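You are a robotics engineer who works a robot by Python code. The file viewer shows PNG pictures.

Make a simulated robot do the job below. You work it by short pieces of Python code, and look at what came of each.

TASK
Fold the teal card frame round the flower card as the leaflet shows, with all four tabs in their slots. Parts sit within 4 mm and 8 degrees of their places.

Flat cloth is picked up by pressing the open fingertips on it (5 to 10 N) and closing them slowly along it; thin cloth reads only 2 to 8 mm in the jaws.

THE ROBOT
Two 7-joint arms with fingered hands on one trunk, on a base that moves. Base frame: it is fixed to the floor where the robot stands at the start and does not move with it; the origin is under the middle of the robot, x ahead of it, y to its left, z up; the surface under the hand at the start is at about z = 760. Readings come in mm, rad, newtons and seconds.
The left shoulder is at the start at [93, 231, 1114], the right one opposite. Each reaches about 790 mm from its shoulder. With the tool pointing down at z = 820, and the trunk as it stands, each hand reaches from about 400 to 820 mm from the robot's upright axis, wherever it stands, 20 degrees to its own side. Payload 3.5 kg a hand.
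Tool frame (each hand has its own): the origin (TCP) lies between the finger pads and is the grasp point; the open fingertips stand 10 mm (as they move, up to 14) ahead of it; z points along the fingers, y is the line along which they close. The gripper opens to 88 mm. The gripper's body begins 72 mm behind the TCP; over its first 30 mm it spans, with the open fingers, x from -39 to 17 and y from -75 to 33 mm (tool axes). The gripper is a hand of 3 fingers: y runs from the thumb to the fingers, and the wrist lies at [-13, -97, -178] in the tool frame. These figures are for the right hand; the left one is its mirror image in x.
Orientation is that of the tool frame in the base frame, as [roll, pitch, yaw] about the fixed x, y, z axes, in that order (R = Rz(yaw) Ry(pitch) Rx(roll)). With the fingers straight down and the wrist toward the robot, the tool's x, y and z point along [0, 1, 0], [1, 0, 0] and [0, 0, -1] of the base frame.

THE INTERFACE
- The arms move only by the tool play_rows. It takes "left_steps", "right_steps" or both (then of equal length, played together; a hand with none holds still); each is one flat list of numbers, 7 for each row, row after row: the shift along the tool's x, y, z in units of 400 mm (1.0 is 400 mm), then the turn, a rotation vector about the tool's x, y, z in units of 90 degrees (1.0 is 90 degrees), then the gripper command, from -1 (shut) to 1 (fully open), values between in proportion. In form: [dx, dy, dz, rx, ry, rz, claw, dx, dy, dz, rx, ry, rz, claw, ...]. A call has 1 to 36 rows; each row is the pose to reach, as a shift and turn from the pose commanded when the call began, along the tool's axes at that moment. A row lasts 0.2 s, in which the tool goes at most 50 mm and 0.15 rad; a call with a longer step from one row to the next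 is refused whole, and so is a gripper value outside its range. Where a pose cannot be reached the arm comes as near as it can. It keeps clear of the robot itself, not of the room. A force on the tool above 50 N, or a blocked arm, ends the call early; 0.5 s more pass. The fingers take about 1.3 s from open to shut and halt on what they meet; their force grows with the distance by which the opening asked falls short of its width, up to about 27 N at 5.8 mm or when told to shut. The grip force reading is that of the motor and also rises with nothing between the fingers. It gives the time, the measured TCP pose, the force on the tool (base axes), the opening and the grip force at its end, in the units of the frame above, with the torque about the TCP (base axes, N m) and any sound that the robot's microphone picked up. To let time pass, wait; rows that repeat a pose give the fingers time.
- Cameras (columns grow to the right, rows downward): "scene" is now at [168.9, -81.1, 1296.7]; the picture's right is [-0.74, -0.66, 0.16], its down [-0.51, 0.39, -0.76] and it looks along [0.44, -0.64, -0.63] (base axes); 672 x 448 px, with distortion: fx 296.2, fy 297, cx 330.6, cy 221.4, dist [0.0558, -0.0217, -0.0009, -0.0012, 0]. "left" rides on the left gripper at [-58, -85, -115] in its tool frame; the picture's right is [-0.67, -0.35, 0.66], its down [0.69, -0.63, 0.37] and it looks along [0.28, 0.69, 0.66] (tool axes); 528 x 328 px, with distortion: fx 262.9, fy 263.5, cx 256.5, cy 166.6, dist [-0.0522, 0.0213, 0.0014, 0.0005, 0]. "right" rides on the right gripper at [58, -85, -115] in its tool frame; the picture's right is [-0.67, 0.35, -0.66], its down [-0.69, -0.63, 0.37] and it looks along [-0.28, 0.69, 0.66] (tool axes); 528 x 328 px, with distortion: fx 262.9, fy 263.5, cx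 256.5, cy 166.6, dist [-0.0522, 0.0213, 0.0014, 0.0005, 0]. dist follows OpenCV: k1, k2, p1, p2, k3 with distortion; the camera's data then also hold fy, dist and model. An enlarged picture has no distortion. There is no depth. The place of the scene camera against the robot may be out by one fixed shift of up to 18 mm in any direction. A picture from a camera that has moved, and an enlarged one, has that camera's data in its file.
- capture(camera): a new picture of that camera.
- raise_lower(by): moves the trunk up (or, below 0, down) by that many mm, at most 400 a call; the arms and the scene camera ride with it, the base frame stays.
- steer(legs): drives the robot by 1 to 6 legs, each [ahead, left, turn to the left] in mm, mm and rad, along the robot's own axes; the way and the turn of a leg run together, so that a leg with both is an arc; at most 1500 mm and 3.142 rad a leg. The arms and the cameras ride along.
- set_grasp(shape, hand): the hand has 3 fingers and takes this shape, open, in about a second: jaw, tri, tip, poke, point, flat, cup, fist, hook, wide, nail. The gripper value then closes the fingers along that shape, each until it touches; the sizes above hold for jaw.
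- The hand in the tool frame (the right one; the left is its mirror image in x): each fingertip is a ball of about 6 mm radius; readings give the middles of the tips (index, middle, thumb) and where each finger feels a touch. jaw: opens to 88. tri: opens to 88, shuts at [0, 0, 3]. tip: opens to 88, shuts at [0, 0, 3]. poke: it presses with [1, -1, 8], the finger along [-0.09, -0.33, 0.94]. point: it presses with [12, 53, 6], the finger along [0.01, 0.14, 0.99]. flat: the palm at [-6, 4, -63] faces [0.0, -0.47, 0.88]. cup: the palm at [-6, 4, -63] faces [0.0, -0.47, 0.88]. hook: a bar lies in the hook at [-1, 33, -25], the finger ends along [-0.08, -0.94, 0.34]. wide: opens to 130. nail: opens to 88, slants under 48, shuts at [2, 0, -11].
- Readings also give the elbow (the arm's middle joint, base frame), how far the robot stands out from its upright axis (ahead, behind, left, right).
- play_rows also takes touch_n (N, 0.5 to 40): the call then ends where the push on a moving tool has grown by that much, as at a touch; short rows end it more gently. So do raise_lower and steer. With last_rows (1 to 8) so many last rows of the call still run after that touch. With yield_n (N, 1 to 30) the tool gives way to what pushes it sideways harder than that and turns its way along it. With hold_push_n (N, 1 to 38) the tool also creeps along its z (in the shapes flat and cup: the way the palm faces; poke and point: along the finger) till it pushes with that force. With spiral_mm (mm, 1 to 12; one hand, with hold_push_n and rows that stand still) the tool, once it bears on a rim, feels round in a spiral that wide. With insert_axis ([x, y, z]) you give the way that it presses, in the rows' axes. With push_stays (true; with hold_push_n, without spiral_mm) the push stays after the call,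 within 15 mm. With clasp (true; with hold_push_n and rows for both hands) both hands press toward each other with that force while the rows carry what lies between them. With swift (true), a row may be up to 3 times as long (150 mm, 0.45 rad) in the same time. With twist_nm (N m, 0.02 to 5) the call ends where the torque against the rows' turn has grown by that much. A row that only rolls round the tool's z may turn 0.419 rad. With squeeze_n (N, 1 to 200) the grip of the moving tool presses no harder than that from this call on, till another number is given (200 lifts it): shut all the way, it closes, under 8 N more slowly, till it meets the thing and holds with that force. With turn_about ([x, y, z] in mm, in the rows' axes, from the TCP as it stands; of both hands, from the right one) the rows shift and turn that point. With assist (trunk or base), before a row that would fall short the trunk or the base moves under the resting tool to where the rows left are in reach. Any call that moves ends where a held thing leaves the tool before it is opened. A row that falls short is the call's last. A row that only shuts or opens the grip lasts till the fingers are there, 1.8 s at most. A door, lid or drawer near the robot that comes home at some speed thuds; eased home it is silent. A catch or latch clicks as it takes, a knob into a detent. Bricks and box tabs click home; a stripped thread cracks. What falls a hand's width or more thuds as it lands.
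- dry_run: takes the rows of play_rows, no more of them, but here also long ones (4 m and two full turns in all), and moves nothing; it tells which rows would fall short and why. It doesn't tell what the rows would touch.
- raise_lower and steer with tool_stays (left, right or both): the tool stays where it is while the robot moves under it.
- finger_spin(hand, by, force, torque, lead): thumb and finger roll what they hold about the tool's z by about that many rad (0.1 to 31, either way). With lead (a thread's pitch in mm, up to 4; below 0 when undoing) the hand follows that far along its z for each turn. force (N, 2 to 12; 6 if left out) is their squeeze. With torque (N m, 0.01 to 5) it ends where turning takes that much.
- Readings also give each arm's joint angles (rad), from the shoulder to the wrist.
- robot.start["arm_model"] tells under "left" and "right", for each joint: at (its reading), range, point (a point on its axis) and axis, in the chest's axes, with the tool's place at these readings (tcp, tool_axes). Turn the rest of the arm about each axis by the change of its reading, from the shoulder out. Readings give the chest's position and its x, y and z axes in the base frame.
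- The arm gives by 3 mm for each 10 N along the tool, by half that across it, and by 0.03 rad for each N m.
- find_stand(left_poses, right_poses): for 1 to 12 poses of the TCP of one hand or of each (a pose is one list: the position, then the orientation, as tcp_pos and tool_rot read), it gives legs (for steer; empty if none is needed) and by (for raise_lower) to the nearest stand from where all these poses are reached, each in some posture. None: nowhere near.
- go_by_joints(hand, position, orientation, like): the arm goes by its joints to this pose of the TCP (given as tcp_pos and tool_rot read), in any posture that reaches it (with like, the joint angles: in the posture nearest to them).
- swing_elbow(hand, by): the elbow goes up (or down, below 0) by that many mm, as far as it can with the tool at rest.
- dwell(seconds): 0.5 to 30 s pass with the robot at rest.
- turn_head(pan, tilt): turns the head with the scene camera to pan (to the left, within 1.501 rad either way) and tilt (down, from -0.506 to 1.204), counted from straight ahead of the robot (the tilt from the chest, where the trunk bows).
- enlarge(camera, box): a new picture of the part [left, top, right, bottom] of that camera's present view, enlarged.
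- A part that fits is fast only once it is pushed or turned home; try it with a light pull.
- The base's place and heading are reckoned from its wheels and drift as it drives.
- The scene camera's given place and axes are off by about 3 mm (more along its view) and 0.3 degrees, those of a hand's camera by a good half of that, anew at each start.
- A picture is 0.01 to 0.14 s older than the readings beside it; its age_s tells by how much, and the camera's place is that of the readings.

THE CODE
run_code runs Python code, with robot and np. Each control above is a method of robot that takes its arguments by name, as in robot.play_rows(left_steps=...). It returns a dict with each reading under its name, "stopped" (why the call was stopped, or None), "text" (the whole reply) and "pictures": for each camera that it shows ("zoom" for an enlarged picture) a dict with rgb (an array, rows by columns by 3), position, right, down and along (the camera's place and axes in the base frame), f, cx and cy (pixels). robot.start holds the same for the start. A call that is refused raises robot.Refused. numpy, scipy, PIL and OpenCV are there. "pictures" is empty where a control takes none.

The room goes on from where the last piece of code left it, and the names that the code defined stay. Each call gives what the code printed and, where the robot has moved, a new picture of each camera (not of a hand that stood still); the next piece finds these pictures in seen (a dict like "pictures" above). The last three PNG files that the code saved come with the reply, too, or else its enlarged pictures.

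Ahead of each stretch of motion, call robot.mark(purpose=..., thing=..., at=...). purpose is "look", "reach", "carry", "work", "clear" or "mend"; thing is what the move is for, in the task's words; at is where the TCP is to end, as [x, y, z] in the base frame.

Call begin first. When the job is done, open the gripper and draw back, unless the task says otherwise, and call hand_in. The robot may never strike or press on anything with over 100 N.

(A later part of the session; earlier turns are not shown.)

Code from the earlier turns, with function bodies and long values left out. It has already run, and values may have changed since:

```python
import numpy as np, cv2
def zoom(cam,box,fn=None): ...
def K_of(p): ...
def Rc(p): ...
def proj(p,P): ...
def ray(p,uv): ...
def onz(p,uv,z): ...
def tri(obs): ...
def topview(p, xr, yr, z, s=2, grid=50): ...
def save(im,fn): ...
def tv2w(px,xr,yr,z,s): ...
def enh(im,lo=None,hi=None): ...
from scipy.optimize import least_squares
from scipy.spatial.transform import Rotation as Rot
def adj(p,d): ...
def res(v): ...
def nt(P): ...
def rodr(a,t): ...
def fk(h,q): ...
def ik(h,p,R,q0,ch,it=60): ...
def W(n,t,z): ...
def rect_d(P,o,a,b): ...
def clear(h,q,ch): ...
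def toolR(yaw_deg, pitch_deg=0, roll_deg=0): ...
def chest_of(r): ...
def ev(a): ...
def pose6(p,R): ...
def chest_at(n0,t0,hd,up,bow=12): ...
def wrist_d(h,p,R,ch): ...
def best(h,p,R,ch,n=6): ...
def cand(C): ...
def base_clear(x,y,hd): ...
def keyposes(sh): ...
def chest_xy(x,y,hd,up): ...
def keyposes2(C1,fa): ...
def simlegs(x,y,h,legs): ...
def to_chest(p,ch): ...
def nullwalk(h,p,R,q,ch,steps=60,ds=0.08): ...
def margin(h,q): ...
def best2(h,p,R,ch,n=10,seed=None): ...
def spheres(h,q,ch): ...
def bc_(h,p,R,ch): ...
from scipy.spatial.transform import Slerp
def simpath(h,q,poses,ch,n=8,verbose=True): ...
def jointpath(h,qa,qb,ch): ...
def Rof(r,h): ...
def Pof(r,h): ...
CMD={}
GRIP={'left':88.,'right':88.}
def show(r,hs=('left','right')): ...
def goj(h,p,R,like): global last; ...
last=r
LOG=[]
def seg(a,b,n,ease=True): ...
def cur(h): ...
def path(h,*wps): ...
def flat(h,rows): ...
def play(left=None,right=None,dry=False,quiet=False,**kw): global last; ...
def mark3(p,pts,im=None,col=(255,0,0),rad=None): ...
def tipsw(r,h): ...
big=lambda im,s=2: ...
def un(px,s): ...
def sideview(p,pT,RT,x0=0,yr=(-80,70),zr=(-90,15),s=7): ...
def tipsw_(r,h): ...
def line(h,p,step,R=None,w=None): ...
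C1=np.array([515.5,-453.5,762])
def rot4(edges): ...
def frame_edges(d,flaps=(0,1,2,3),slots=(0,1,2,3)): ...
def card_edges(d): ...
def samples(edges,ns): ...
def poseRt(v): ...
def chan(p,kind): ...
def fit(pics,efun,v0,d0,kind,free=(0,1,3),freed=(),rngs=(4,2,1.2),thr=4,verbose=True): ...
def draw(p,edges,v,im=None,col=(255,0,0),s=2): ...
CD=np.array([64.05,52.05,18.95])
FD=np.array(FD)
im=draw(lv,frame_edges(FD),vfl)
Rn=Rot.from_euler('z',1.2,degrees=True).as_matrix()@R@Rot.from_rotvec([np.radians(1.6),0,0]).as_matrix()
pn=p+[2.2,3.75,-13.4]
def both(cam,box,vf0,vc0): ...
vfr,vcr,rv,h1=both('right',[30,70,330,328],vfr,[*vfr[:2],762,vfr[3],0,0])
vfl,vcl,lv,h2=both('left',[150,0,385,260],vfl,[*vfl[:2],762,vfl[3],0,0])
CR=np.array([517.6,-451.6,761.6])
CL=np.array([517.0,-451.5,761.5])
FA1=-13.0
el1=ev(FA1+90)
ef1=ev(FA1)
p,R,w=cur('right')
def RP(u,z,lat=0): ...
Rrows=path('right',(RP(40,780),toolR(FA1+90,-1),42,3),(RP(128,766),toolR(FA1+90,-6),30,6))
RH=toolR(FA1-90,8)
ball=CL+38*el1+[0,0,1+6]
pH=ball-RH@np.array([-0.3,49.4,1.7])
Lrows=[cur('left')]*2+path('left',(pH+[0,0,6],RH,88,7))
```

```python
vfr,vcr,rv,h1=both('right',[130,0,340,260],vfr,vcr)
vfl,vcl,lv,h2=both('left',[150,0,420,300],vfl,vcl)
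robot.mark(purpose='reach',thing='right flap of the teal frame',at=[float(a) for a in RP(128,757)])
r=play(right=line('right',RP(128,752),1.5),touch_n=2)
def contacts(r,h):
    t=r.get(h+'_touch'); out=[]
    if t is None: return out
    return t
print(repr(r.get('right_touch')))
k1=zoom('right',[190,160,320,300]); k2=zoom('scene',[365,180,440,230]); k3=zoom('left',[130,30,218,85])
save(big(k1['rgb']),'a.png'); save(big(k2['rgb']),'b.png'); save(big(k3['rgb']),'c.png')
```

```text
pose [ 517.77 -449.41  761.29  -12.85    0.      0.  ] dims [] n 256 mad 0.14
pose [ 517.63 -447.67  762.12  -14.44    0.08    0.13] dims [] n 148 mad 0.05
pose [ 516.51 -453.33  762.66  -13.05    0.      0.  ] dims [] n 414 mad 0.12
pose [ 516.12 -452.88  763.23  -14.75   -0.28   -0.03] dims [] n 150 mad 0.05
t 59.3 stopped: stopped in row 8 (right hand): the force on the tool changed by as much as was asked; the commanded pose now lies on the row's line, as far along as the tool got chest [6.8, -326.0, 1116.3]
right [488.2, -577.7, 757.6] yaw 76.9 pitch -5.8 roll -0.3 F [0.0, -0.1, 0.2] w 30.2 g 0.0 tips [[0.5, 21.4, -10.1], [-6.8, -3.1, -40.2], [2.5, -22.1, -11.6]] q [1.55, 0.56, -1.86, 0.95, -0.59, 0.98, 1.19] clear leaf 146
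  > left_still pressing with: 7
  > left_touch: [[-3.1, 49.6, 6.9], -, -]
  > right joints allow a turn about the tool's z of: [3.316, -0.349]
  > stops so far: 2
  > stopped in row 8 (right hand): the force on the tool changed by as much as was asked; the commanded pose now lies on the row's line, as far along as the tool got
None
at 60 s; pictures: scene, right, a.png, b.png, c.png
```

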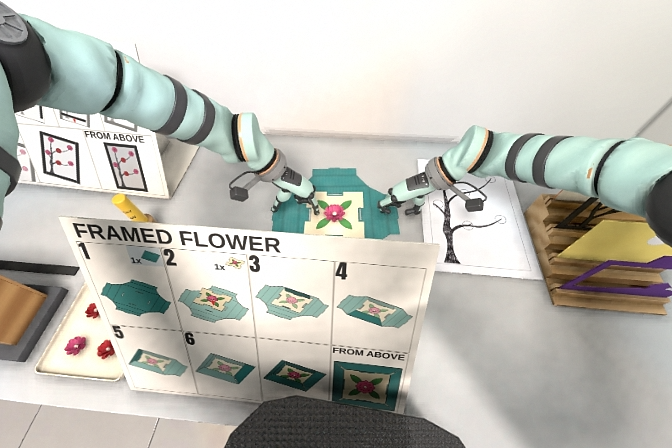

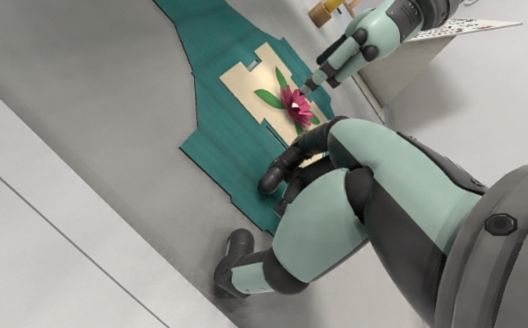

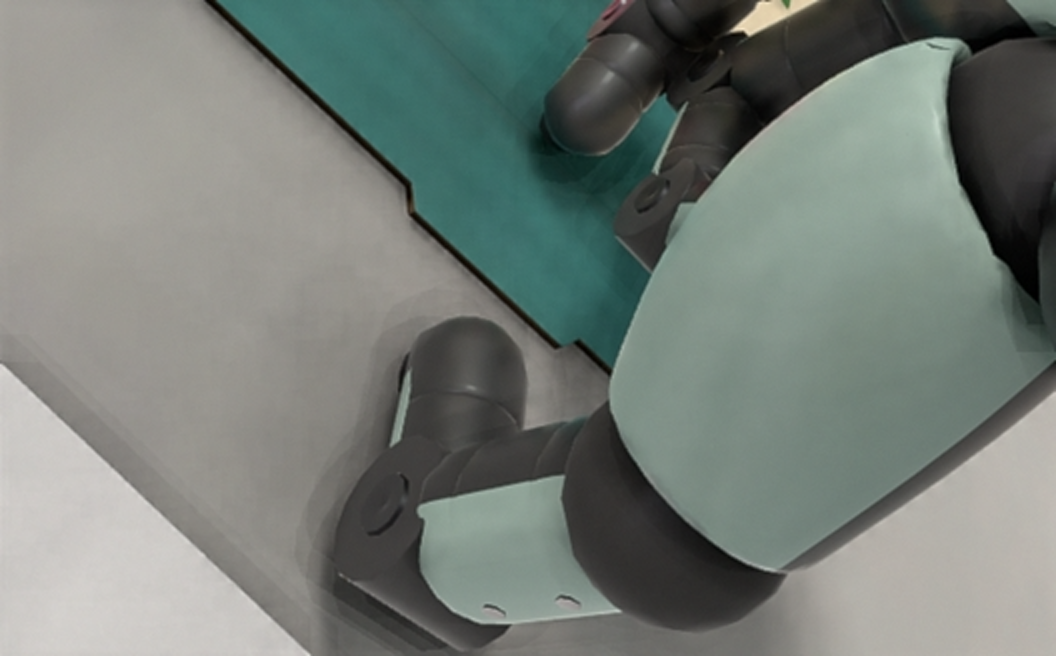

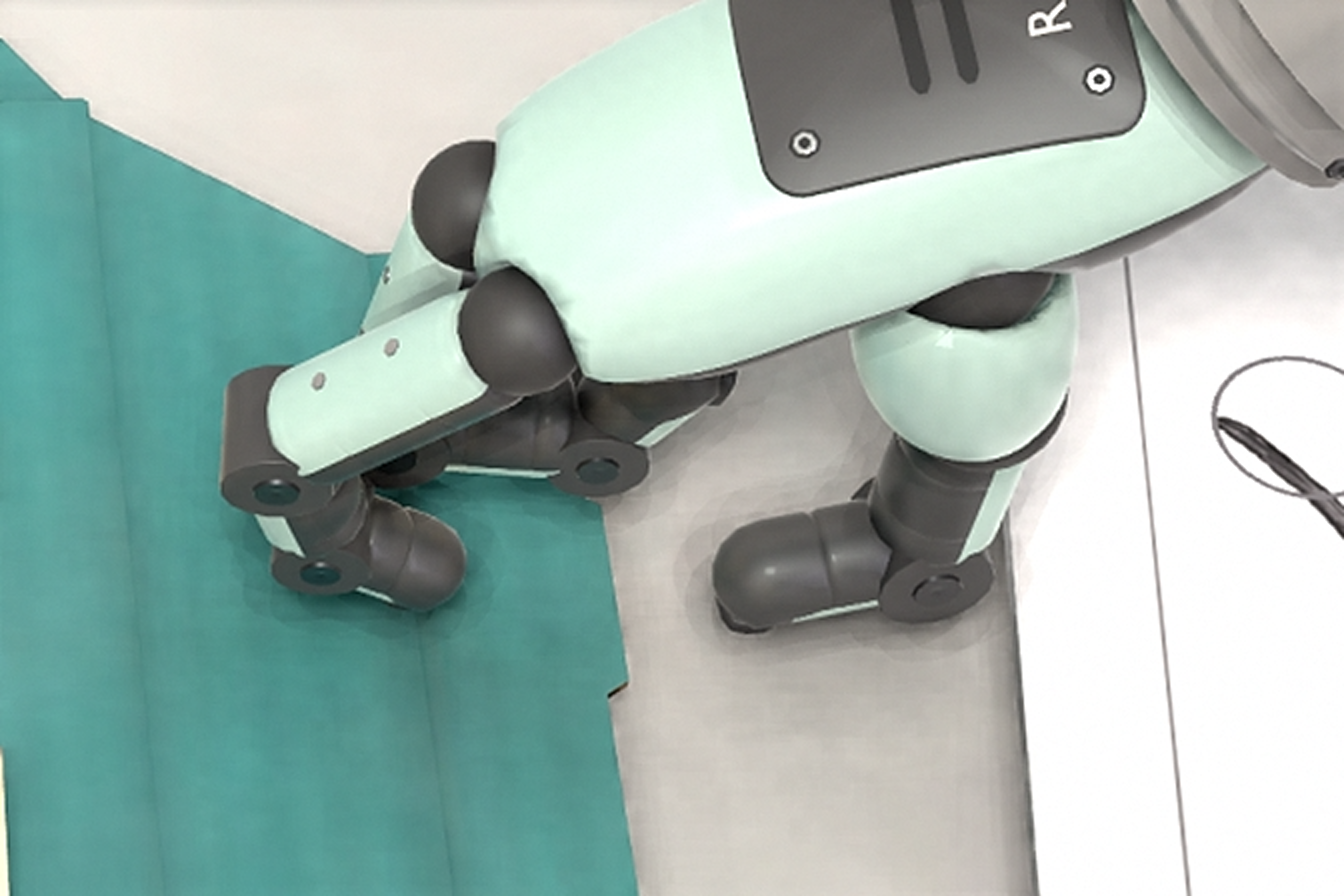

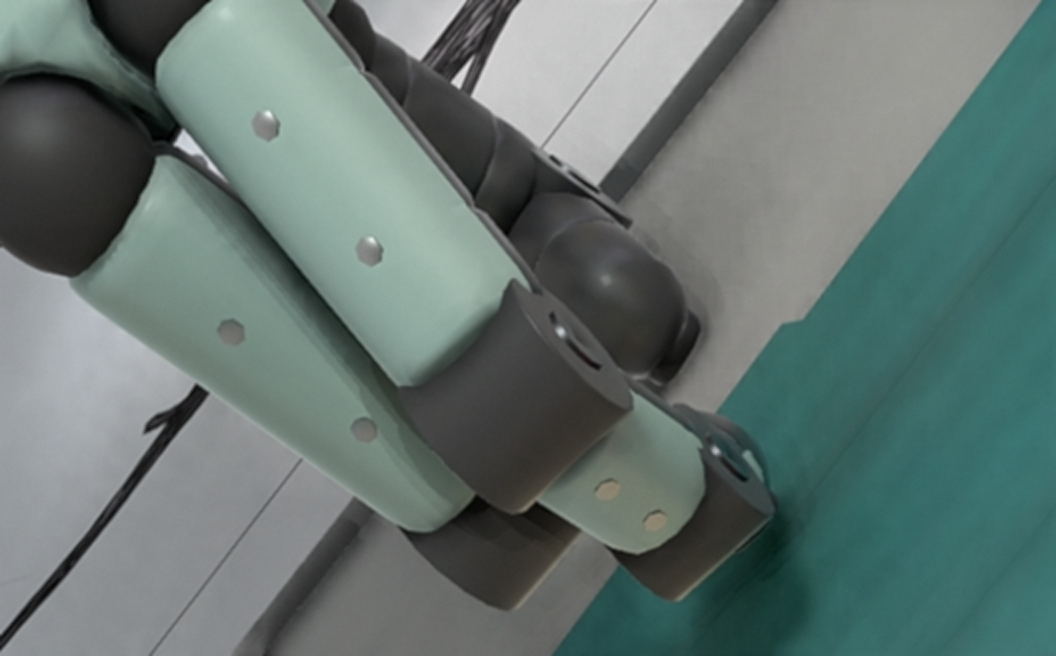

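```python
def play(left=None,right=None,dry=False,quiet=False,**kw):
    global last
    rows={h:list(v) for h,v in (('left',left),('right',right)) if v}
    n=max(len(v) for v in rows.values())
    for v in rows.values(): v+= [v[-1]]*(n-len(v))
    a={h+'_steps':flat(h,v) for h,v in rows.items()}
    if dry:
        r=robot.dry_run(**a); print(r['text']); return r
    r=robot.play_rows(**a,**kw); last=r; LOG.append(r)
    import re
    for h,v in rows.items():
        if r['stopped'] is None:
            GRIP[h]=v[-1][2]; p,R=v[-1][0].copy(),v[-1][1].copy()
            if 'hold_push_n' in kw:
                z=R[:,2]; p=p+z*((Pof(r,h)-p)@z+0.3*kw['hold_push_n'])
            CMD[h]=(p,R)
        elif "row's line" in r['stopped']:
            k=int(re.search(r'row (\d+)',r['stopped']).group(1)); pts=[CMD[h]+(GRIP[h],)]+v[:k]; m=Pof(r,h); bst=None
            for a_,b_ in zip(pts[:-1],pts[1:]):
                d=b_[0]-a_[0]; s=np.clip((m-a_[0])@d/max(d@d,1e-9),0,1); e=np.linalg.norm(a_[0]+s*d-m)
                if bst is None or e<=bst[0]: bst=(e,a_[0]+s*d,Slerp([0,1],Rot.from_matrix([a_[1],b_[1]]))(s).as_matrix())
            CMD[h]=(bst[1],bst[2]); GRIP[h]=v[k-1][2]
        else:
            CMD[h]=(Pof(r,h),Rof(r,h))
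    if not quiet: show(r,list(rows))
    return r
CMD['right']=(RP(128,757.6),toolR(FA1+90,-6))
robot.mark(purpose='work',thing='fold the right flap of the teal frame',at=[float(a) for a in RP(115,757)])
rows=path('right',(RP(125,756.8),None,30,1)); rows+=seg(rows[-1],(RP(115,756.8),rows[-1][1],30),5,ease=False)
r=play(right=rows,touch_n=3)
def look3(b1=[170,140,320,300],b2=[355,175,440,232],b3=[130,30,240,100]):
    k1=zoom('right',b1); k2=zoom('scene',b2); k3=zoom('left',b3)
    save(big(k1['rgb']),'a.png'); save(big(k2['rgb']),'b.png'); save(big(k3['rgb']),'c.png'); return k1,k2,k3
k1,k2,k3=look3()
```

```text
t 62.6 stopped: None chest [9.6, -325.1, 1117.8]
right [490.9, -563.5, 757.9] yaw 76.8 pitch -5.8 roll -0.3 F [0.8, -0.7, 1.8] w 30.1 g 0.0 tips [[0.5, 21.4, -10.1], [-6.8, -3.1, -40.2], [1.3, -21.7, -10.5]] q [1.56, 0.54, -1.87, 0.95, -0.59, 0.96, 1.22] clear leaf 138
  > left_still pressing with: 7
  > left_touch: [[-3.0, 45.2, 9.1], -, -]
  > right_touch: [-, -, [-0.1, -22.6, -4.8]]
  > right joints allow a turn about the tool's z of: [3.316, -0.349]
  > stops so far: 2
at 64 s; pictures: scene, right, left, a.png, b.png, c.png
```

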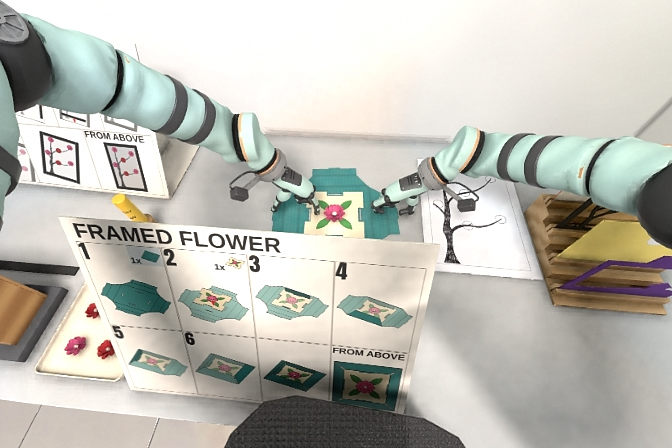

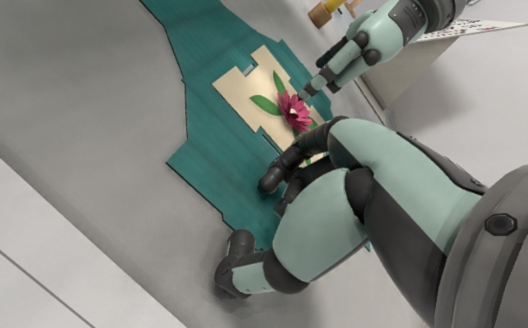

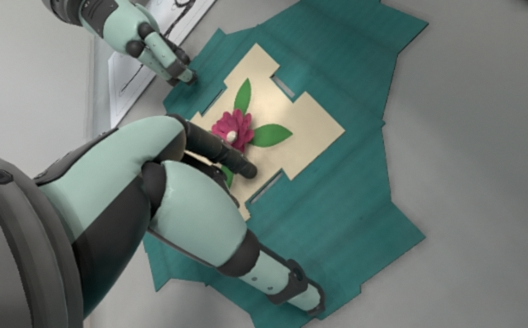

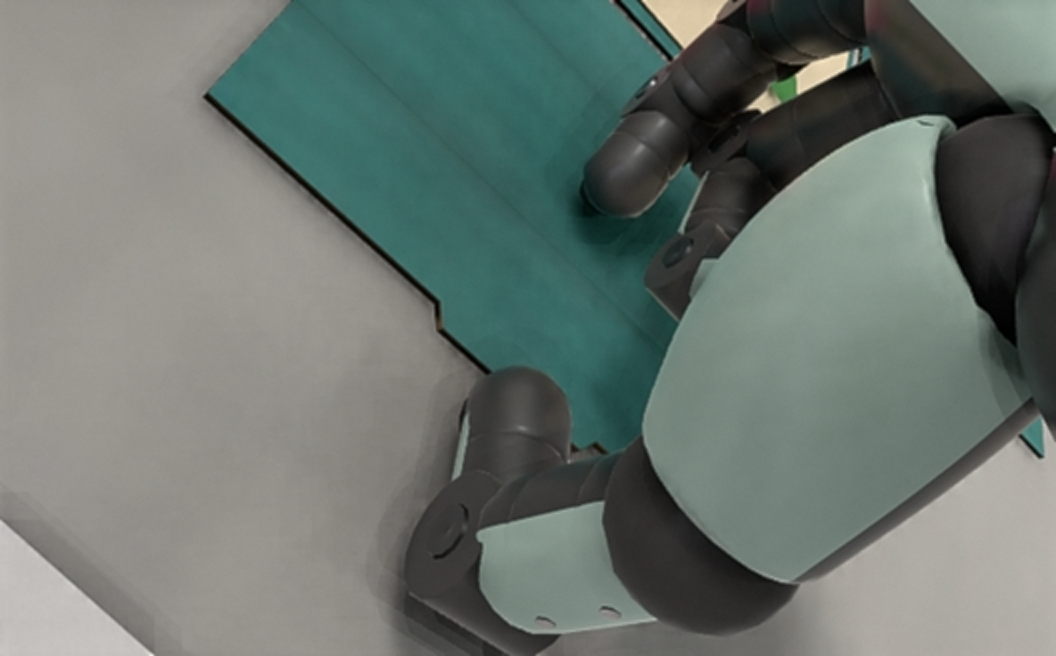

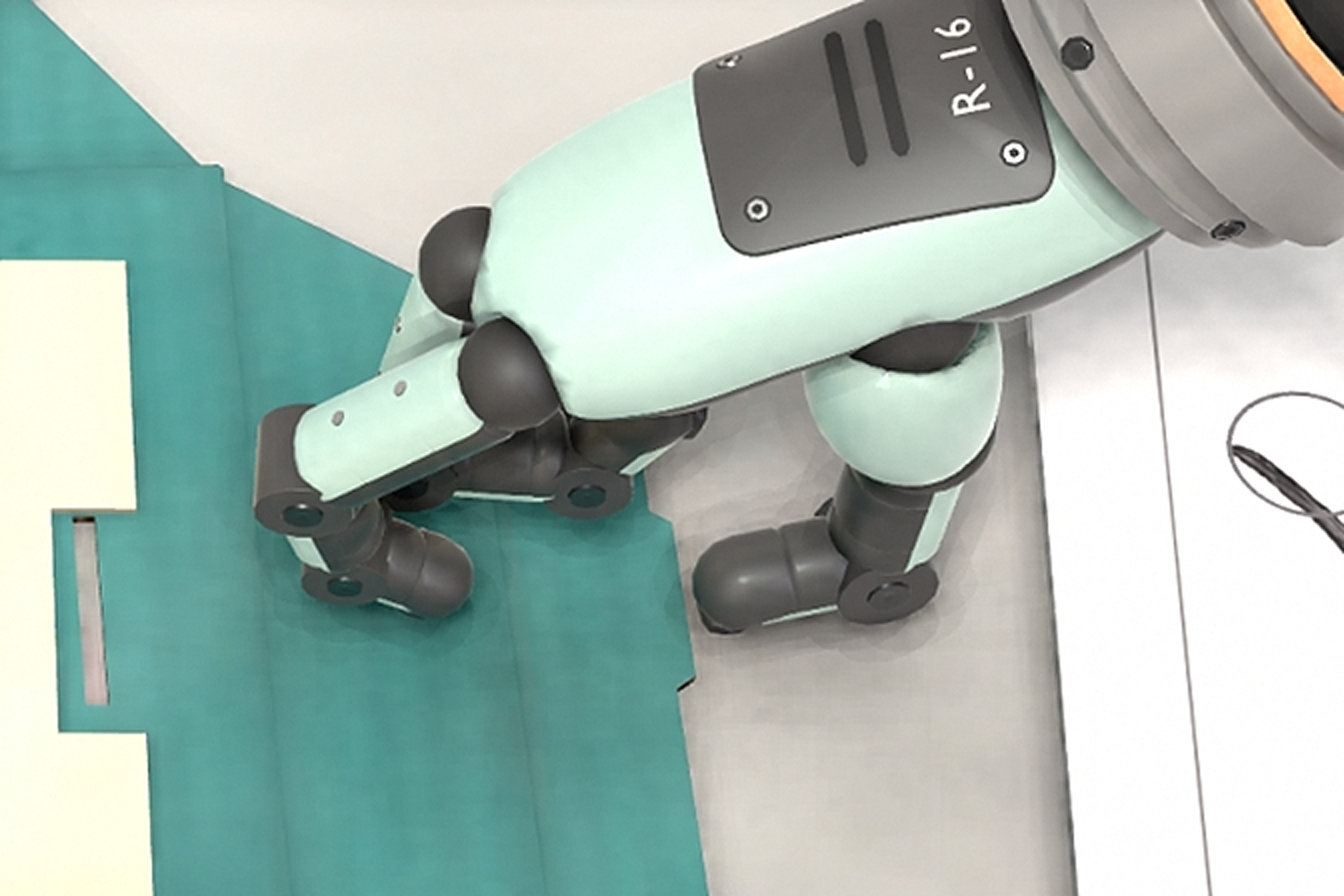

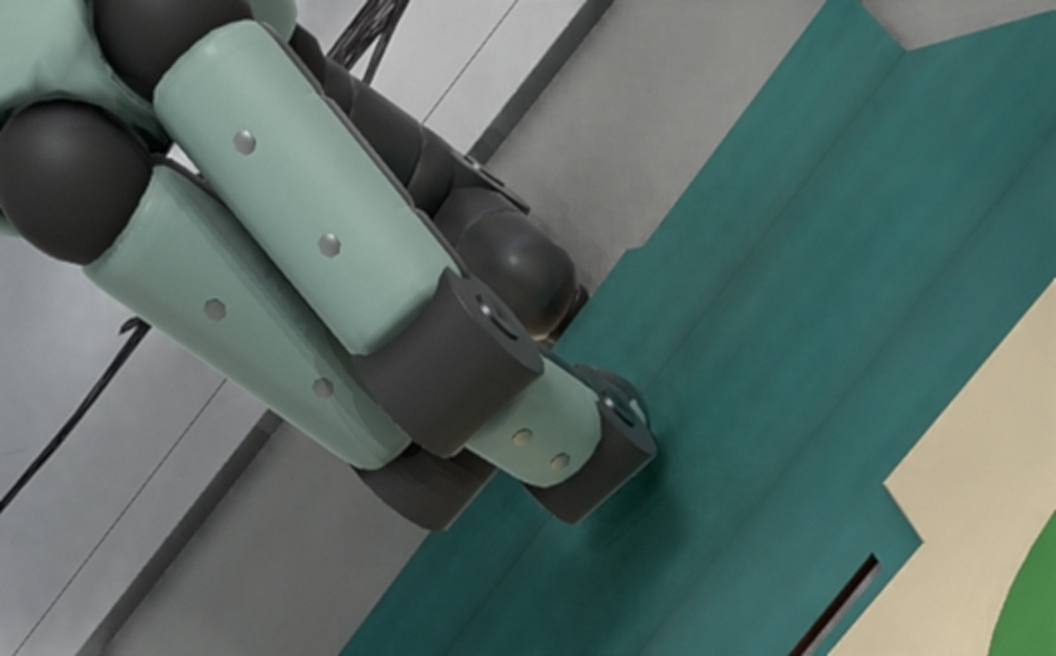

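```python
show(last,['left'])
vfr,vcr,rv,h1=both('right',[130,0,340,260],vfr,vcr)
vfl,vcl,lv,h2=both('left',[150,0,430,310],vfl,vcl)
save(big(h2['rgb']),'a.png'); k=zoom('scene',[270,170,370,237]); save(big(k['rgb']),'b.png')
```

```text
t 62.6 stopped: None chest [9.6, -325.1, 1117.8]
left [537.6, -365.6, 776.8] yaw -103.0 pitch 7.6 roll 0.1 F [-0.6, -0.1, 6.4] w 75.9 g 0.1 tips [[0.4, 41.1, 4.3], [7.4, -2.9, -39.5], [0.0, -51.0, 1.4]] q [1.88, 0.8, -2.35, 1.47, -0.25, 0.5, 1.48] clear leaf 84
  > left_still pressing with: 7
  > left_touch: [[-3.0, 45.2, 9.1], -, -]
  > right_touch: [-, -, [-0.1, -22.6, -4.8]]
  > right joints allow a turn about the tool's z of: [3.316, -0.349]
  > stops so far: 2
pose [ 519.05 -443.82  761.32  -12.87    0.      0.  ] dims [] n 226 mad 0.10
pose [ 517.47 -447.65  761.67  -14.5     0.19    0.97] dims [] n 62 mad 0.02
pose [ 517.55 -447.82  761.62  -13.02    0.      0.  ] dims [] n 431 mad 0.12
pose [ 515.45 -453.44  762.74  -14.65   -0.09    0.35] dims [] n 55 mad 0.01
at 68 s; pictures: a.png, b.png
```

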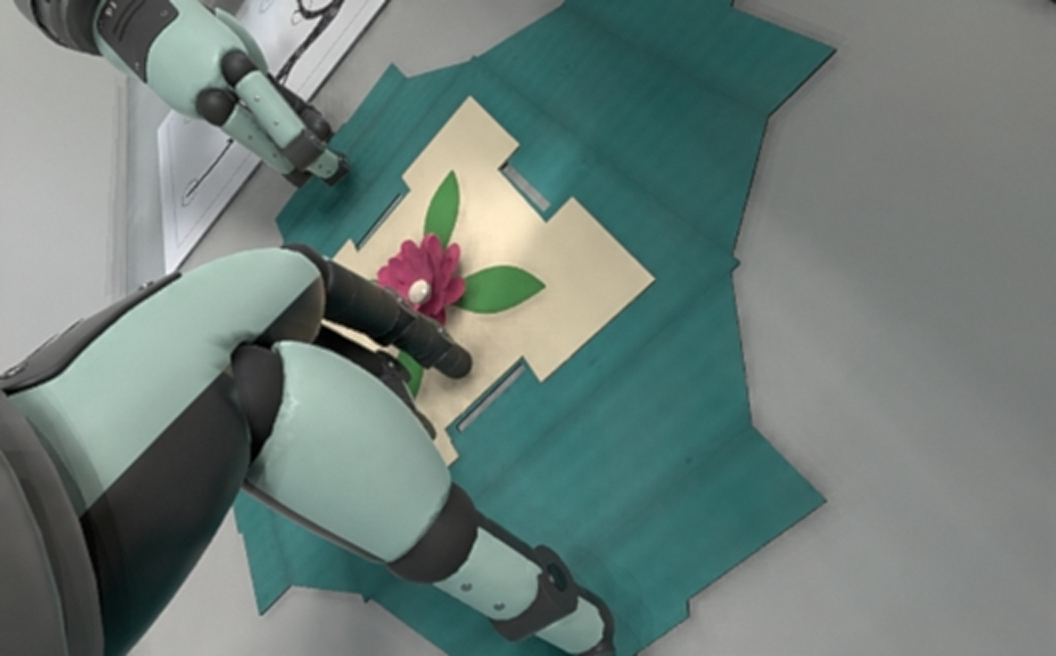

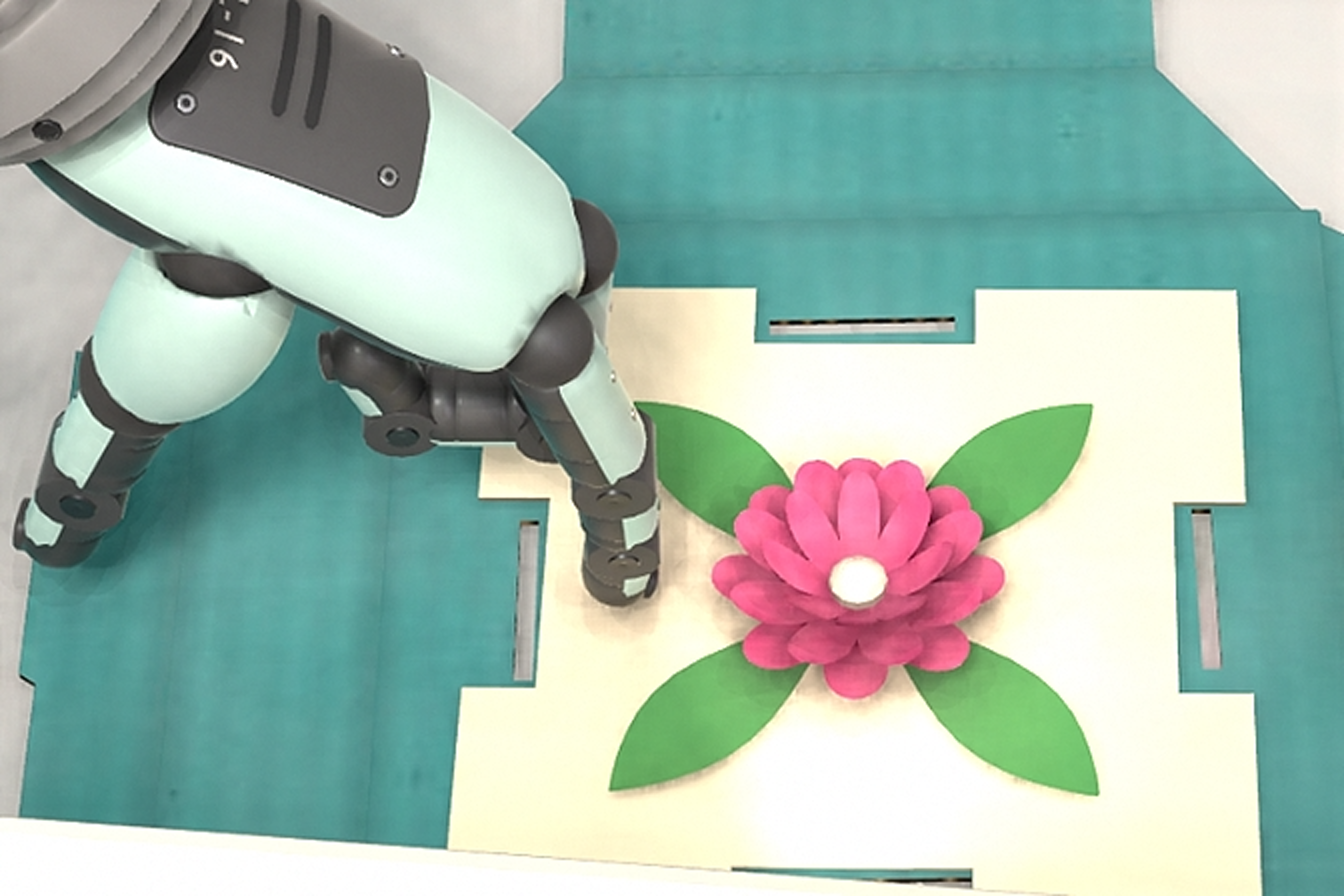

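```python
NAIL=np.array([0,-17.5,-4.3])   # right thumb nail front at opening 30, tool frame
def bynail(u,z,pit,w=30,lat=0):
    R=toolR(FA1+90,pit); nl=np.array([0,-(w/2+2.5),-4.3]); return (RP(u,z,lat)-R@nl,R,w)
p,R,w=cur('right'); N0=p+R@NAIL; u0=-(N0-CR)@el1; z0=N0[2]; print(u0,z0)
rows=[bynail(u0-1.8,z0+0.1,-4),bynail(u0-3.5,z0+0.3,-2),bynail(u0-3.7,z0+0.6,-2)]
for k,dz in enumerate((2,4,6.5,9,12,15)):
    rows.append(bynail(u0-3.9-0.25*k-(58-np.sqrt(58**2-dz**2)),z0+dz,-2))
r=play(right=rows); show(r,['left'])
k1,k2,k3=look3(b1=[130,110,320,300],b2=[345,165,440,232],b3=[110,10,250,110])
```

```text
132.85360556099573 759.2471960428996
t 72.5 stopped: None chest [9.7, -325.5, 1117.8]
right [493.2, -558.0, 771.3] yaw 76.9 pitch -2.1 roll -0.3 F [0.0, -3.6, 0.0] w 30.8 g 0.1 tips [[0.5, 21.4, -10.1], [-6.8, -3.1, -40.2], [1.3, -21.7, -10.5]] q [1.63, 0.54, -1.92, 1.01, -0.61, 0.92, 1.33] clear leaf 133
  > left_still pressing with: 7
  > left_touch: [[-3.2, 42.8, 8.8], -, -]
  > right_touch: [-, -, [-2.4, -18.2, -5.2]]
  > right joints allow a turn about the tool's z of: [3.316, -0.524]
  > stops so far: 2
t 72.5 stopped: None chest [9.7, -325.5, 1117.8]
left [537.6, -365.9, 777.2] yaw -103.1 pitch 7.6 roll 0.0 F [-0.4, 0.2, 8.1] w 76.1 g 0.1 tips [[-1.7, 37.5, 5.8], [7.4, -2.9, -39.5], [-0.7, -49.6, 1.0]] q [1.88, 0.8, -2.35, 1.47, -0.25, 0.51, 1.48] clear leaf 84
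  > left_still pressing with: 7
  > left_touch: [[-3.2, 42.8, 8.8], -, -]
  > right_touch: [-, -, [-2.4, -18.2, -5.2]]
  > right joints allow a turn about the tool's z of: [3.316, -0.524]
  > stops so far: 2
at 74 s; pictures: scene, right, a.png, b.png, c.png
```

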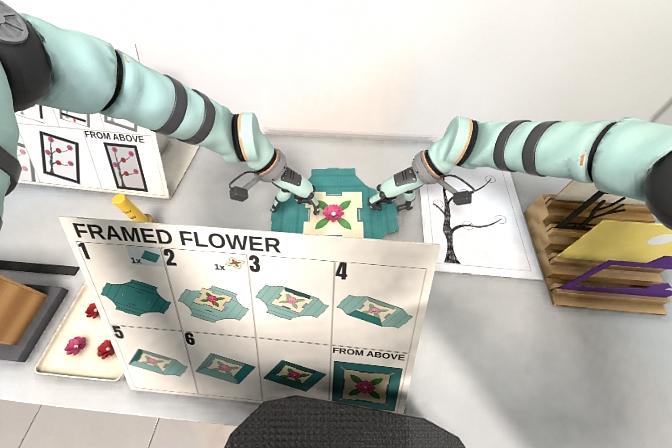

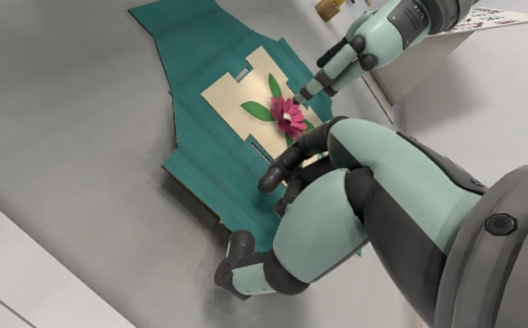

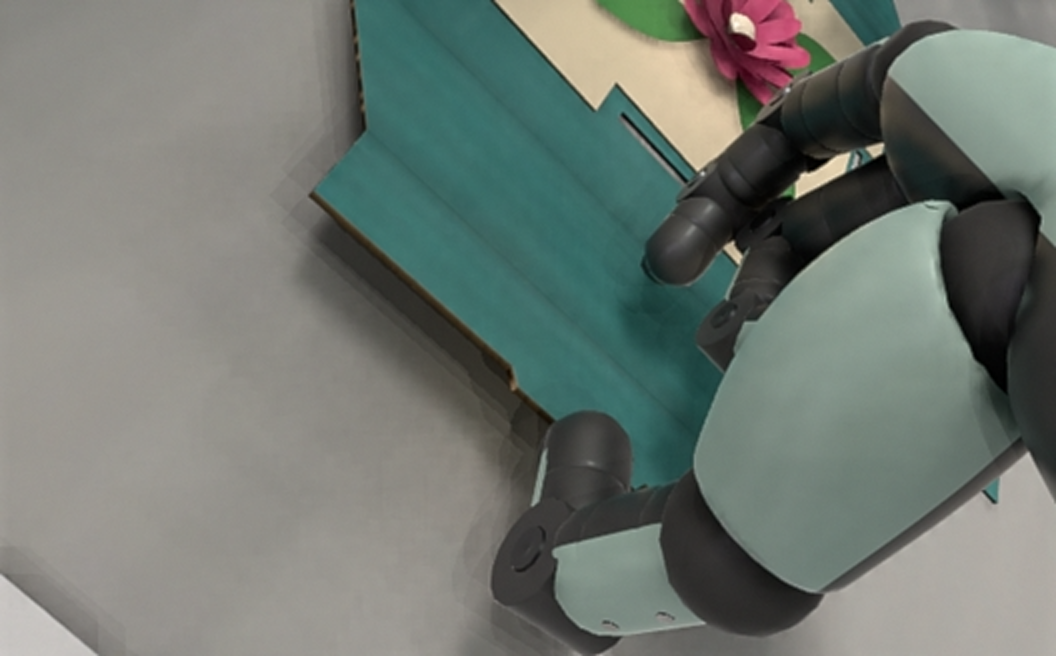

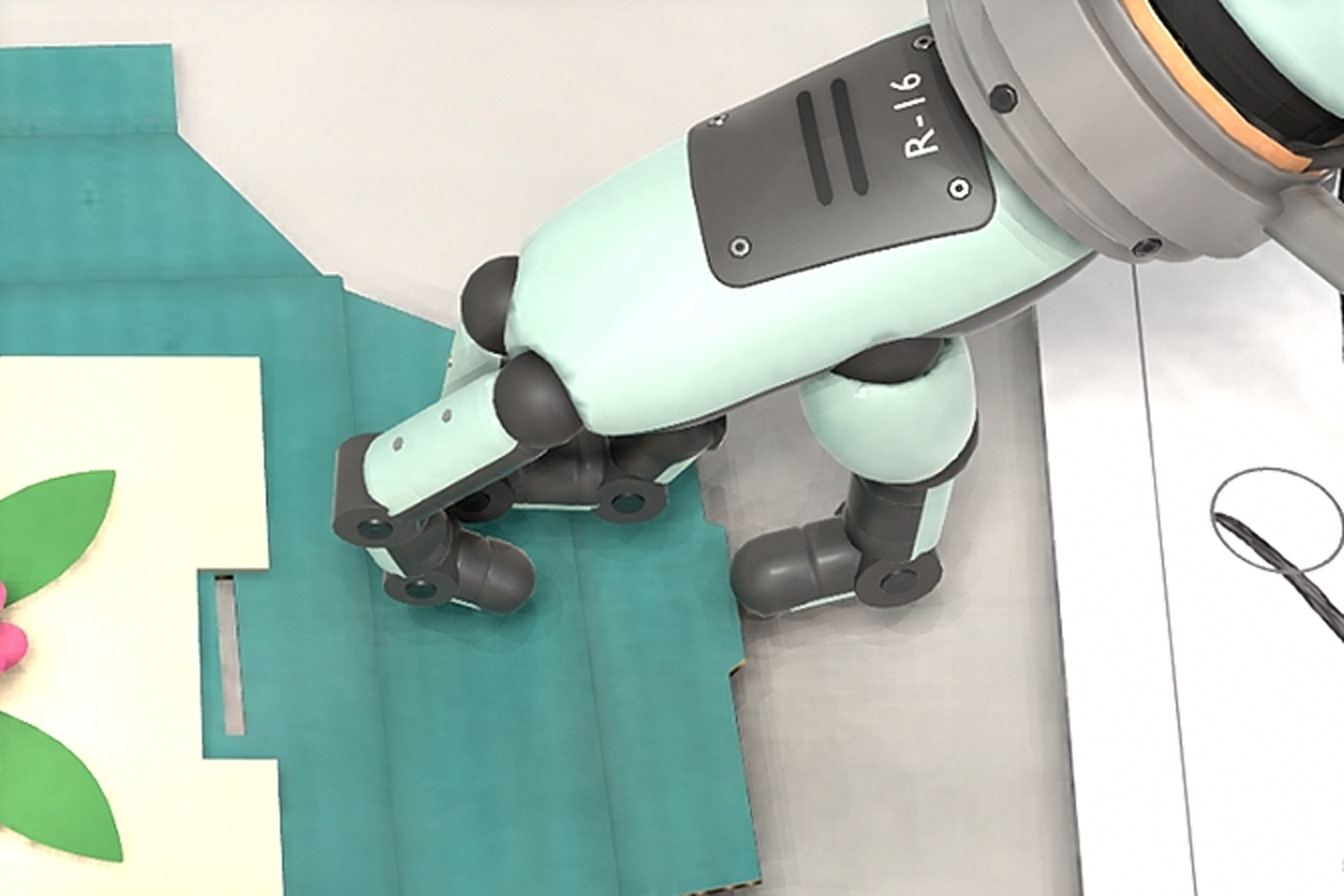

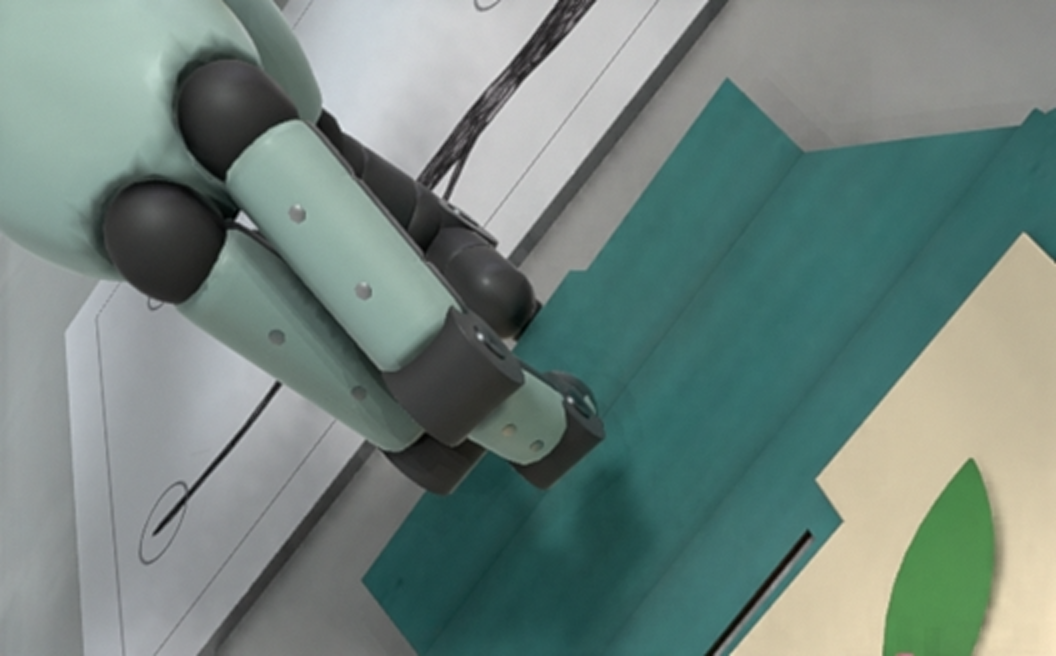

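```python
r=robot.dwell(seconds=0.6); last=r; print({k:v for k,v in r.items() if 'force' in k or 'touch' in k or 'torque' in k})
B_,L1,L2,LT,A1,A2,TH=80.0,33.55,21.6,2.9,77.0,53.15,1.25
def flap_pts(th1,th2,side=+1,hz=-TH/2):
    # local (u,w,z), z=0 is the top face of the base; side=+1 inner (upper) face, -1 outer face
    a,b=np.radians(th1),np.radians(th1+th2); d1=np.array([np.cos(a),0,np.sin(a)]); d2=np.array([np.cos(b),0,np.sin(b)])
    n1=np.array([-np.sin(a),0,np.cos(a)]); n2=np.array([-np.sin(b),0,np.cos(b)]); off=(-hz if side>0 else -hz-TH)
    H1=np.array([B_,0,hz]); H2=H1+L1*d1; y=np.array([0,1.,0]); P={}
    for s,nm in ((1,'+'),(-1,'-')):
        P['h1'+nm]=H1+s*A1*y+off*n1; P['h2'+nm]=H2+s*A2*y+off*n1; P['g2'+nm]=H2+s*A2*y+off*n2; P['e'+nm]=H2+L2*d2+s*A2*y+off*n2
        P['r'+nm]=H2+L2*d2+s*14.5*y+off*n2; P['t'+nm]=H2+(L2+LT)*d2+s*13*y+off*n2
    return P
def f2w(v,k,P):
    R,t=poseRt(v); return t+R@Rot.from_euler('z',90*k,degrees=True).apply(P)
OUT=['h1-','h2-','g2-','e-','r-','t-','t+','r+','e+','g2+','h2+','h1+','h1-']
def drawflap(p,v,k,th1,th2,im=None,s=2,side=1,col=(255,0,0)):
    im=big(p['rgb'],s).copy() if im is None else im; P=flap_pts(th1,th2,side)
    for names in (OUT,['h2-','h2+']):
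        pts=np.array([f2w(v,k,P[n]) for n in names]); pts=np.concatenate([np.linspace(a,b,5) for a,b in zip(pts[:-1],pts[1:])])
        uv=(proj(p,pts)+.5)*s-.5
        if np.abs(uv).max()<4000: cv2.polylines(im,[np.round(uv*8).astype(np.int32)],False,col,1,cv2.LINE_AA,3)
    return im
def fitflap(obs,k,x0):
    # obs: (pic, frame pose for this camera, name, side, pixel)
    def res(x): return np.concatenate([(proj(p,f2w(v,k,flap_pts(x[0],x[1],sd)[n]))-np.array(uv))/p['f']*np.linalg.norm(np.asarray(p['position'])-v[:3]) for p,v,n,sd,uv in obs])
    s=least_squares(res,x0); print('angles',s.x.round(1),'res mm',s.fun.round(1)); return s.x
def fitframe(cam,v0,flaps,slots=(0,1,2,3),box=None,rngs=(6,4,2,1.2)):
    pics=[robot.capture(camera=cam)['pictures'][cam]] if cam!='scene' else []
    if box: pics.append(zoom(cam,box))
    v,_=fit(pics,lambda d:frame_edges(d,flaps=flaps,slots=slots),v0,FD,'teal',free=(0,1,2,3) if cam!='scene' else (0,1,3),rngs=rngs); return v
vfr=fitframe('right',vfr,(0,1,2),box=[120,0,340,260]); vfl=fitframe('left',vfl,(0,1,2),box=[140,0,440,320])
fitflap([(k1,vfr,'e-',1,un((312,193),2)),(k1,vfr,'h2-',1,un((367,128),2)),(k3,vfl,'e-',1,un((728,77),2)),(k3,vfl,'h2-',1,un((803,151),2)),(k3,vfl,'e+',1,un((362,580),2))],3,[14,0])
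```

```text
{'left_contact_force': [0.8, 3.0, 6.7], 'left_mean force': [0.29, 2.73, 7.07], 'left_ft_torque': [-0.27, 0.1, -0.03], 'left_grasp_force': 0.0, 'left_touch': [[-3.1, 44.0, 9.3], None, None], 'right_contact_force': [-1.6, -3.9, 0.8], 'right_mean force': [-1.81, -3.39, 0.76], 'right_ft_torque': [0.02, 0.02, -0.03], 'right_grasp_force': 0.1, 'right_touch': [None, None, [-3.5, -18.1, -4.9]]}
pose [ 518.92 -442.    761.63  -12.71    0.      0.  ] dims [] n 273 mad 0.15
pose [ 518.03 -446.17  762.68  -12.87    0.      0.  ] dims [] n 414 mad 0.10
angles [10.5  7.8] res mm [-0.4  0.4 -0.1  0.9 -0.9 -0.1 -1.  -0.3 -0.8 -0.2]
at 78 s; pictures: scene, 122_zoom.png, 124_zoom.png
```

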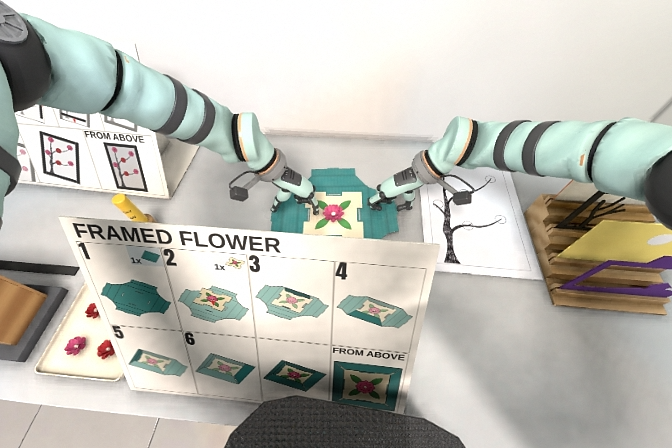

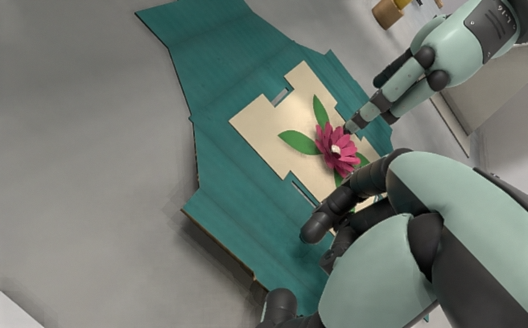

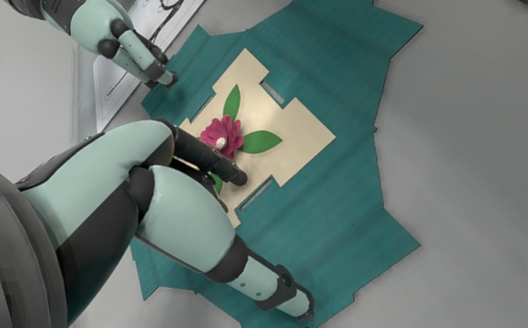

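```python
def Pc(th1,th2,d=24.5,off=0.0):
    a,b=np.radians(th1),np.radians(th1+th2)
    return np.array([80+L1*np.cos(a)+d*np.cos(b)+off*np.sin(b), L1*np.sin(a)+d*np.sin(b)-off*np.cos(b)])
p,R,w=cur('right'); N0=p+R@NAIL; uN=-(N0-CR)@el1; OFF=np.array([uN,N0[2]])-Pc(10.5,7.8); print(OFF, Pc(10.5,7.8))
way=[(13,12,24.5,0),(16,17,24.5,0),(19,23,24.5,0.1),(22,29,24.5,0.2),(25,35,24.5,0.3),(28,42,24.3,0.5),(31,49,24.1,0.7),(33,56,23.9,0.9),(35,63,23.6,1.0)]
robot.mark(purpose='work',thing='fold the right flap of the teal frame',at=[float(a) for a in bynail(*(Pc(*way[-1])+OFF),-2)[0]])
rows=[bynail(*(Pc(*x)+OFF),-2) for x in way]
r=play(right=rows+[rows[-1]]*0)
k1,k2,k3=look3(b1=[110,110,330,328],b2=[335,160,440,230],b3=[110,10,270,130])
```

```text
[-10.51874148 760.44037899] [136.24912635  13.80681705]
t 81.5 stopped: None chest [10.0, -325.1, 1117.8]
right [499.2, -527.2, 799.6] yaw 77.0 pitch -2.1 roll -0.2 F [0.4, -0.6, -0.4] w 29.6 g 0.0 tips [[0.5, 21.4, -10.1], [-6.8, -3.1, -40.2], [1.3, -20.7, -10.9]] q [1.71, 0.52, -1.92, 1.07, -0.61, 0.88, 1.43] clear leaf 123
  > left_still pressing with: 7
  > left_touch: [[-3.6, 43.7, 8.4], -, -]
  > right joints allow a turn about the tool's z of: [1.571, -0.524]
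  > stops so far: 2
at 83 s; pictures: scene, right, a.png, b.png, c.png
```

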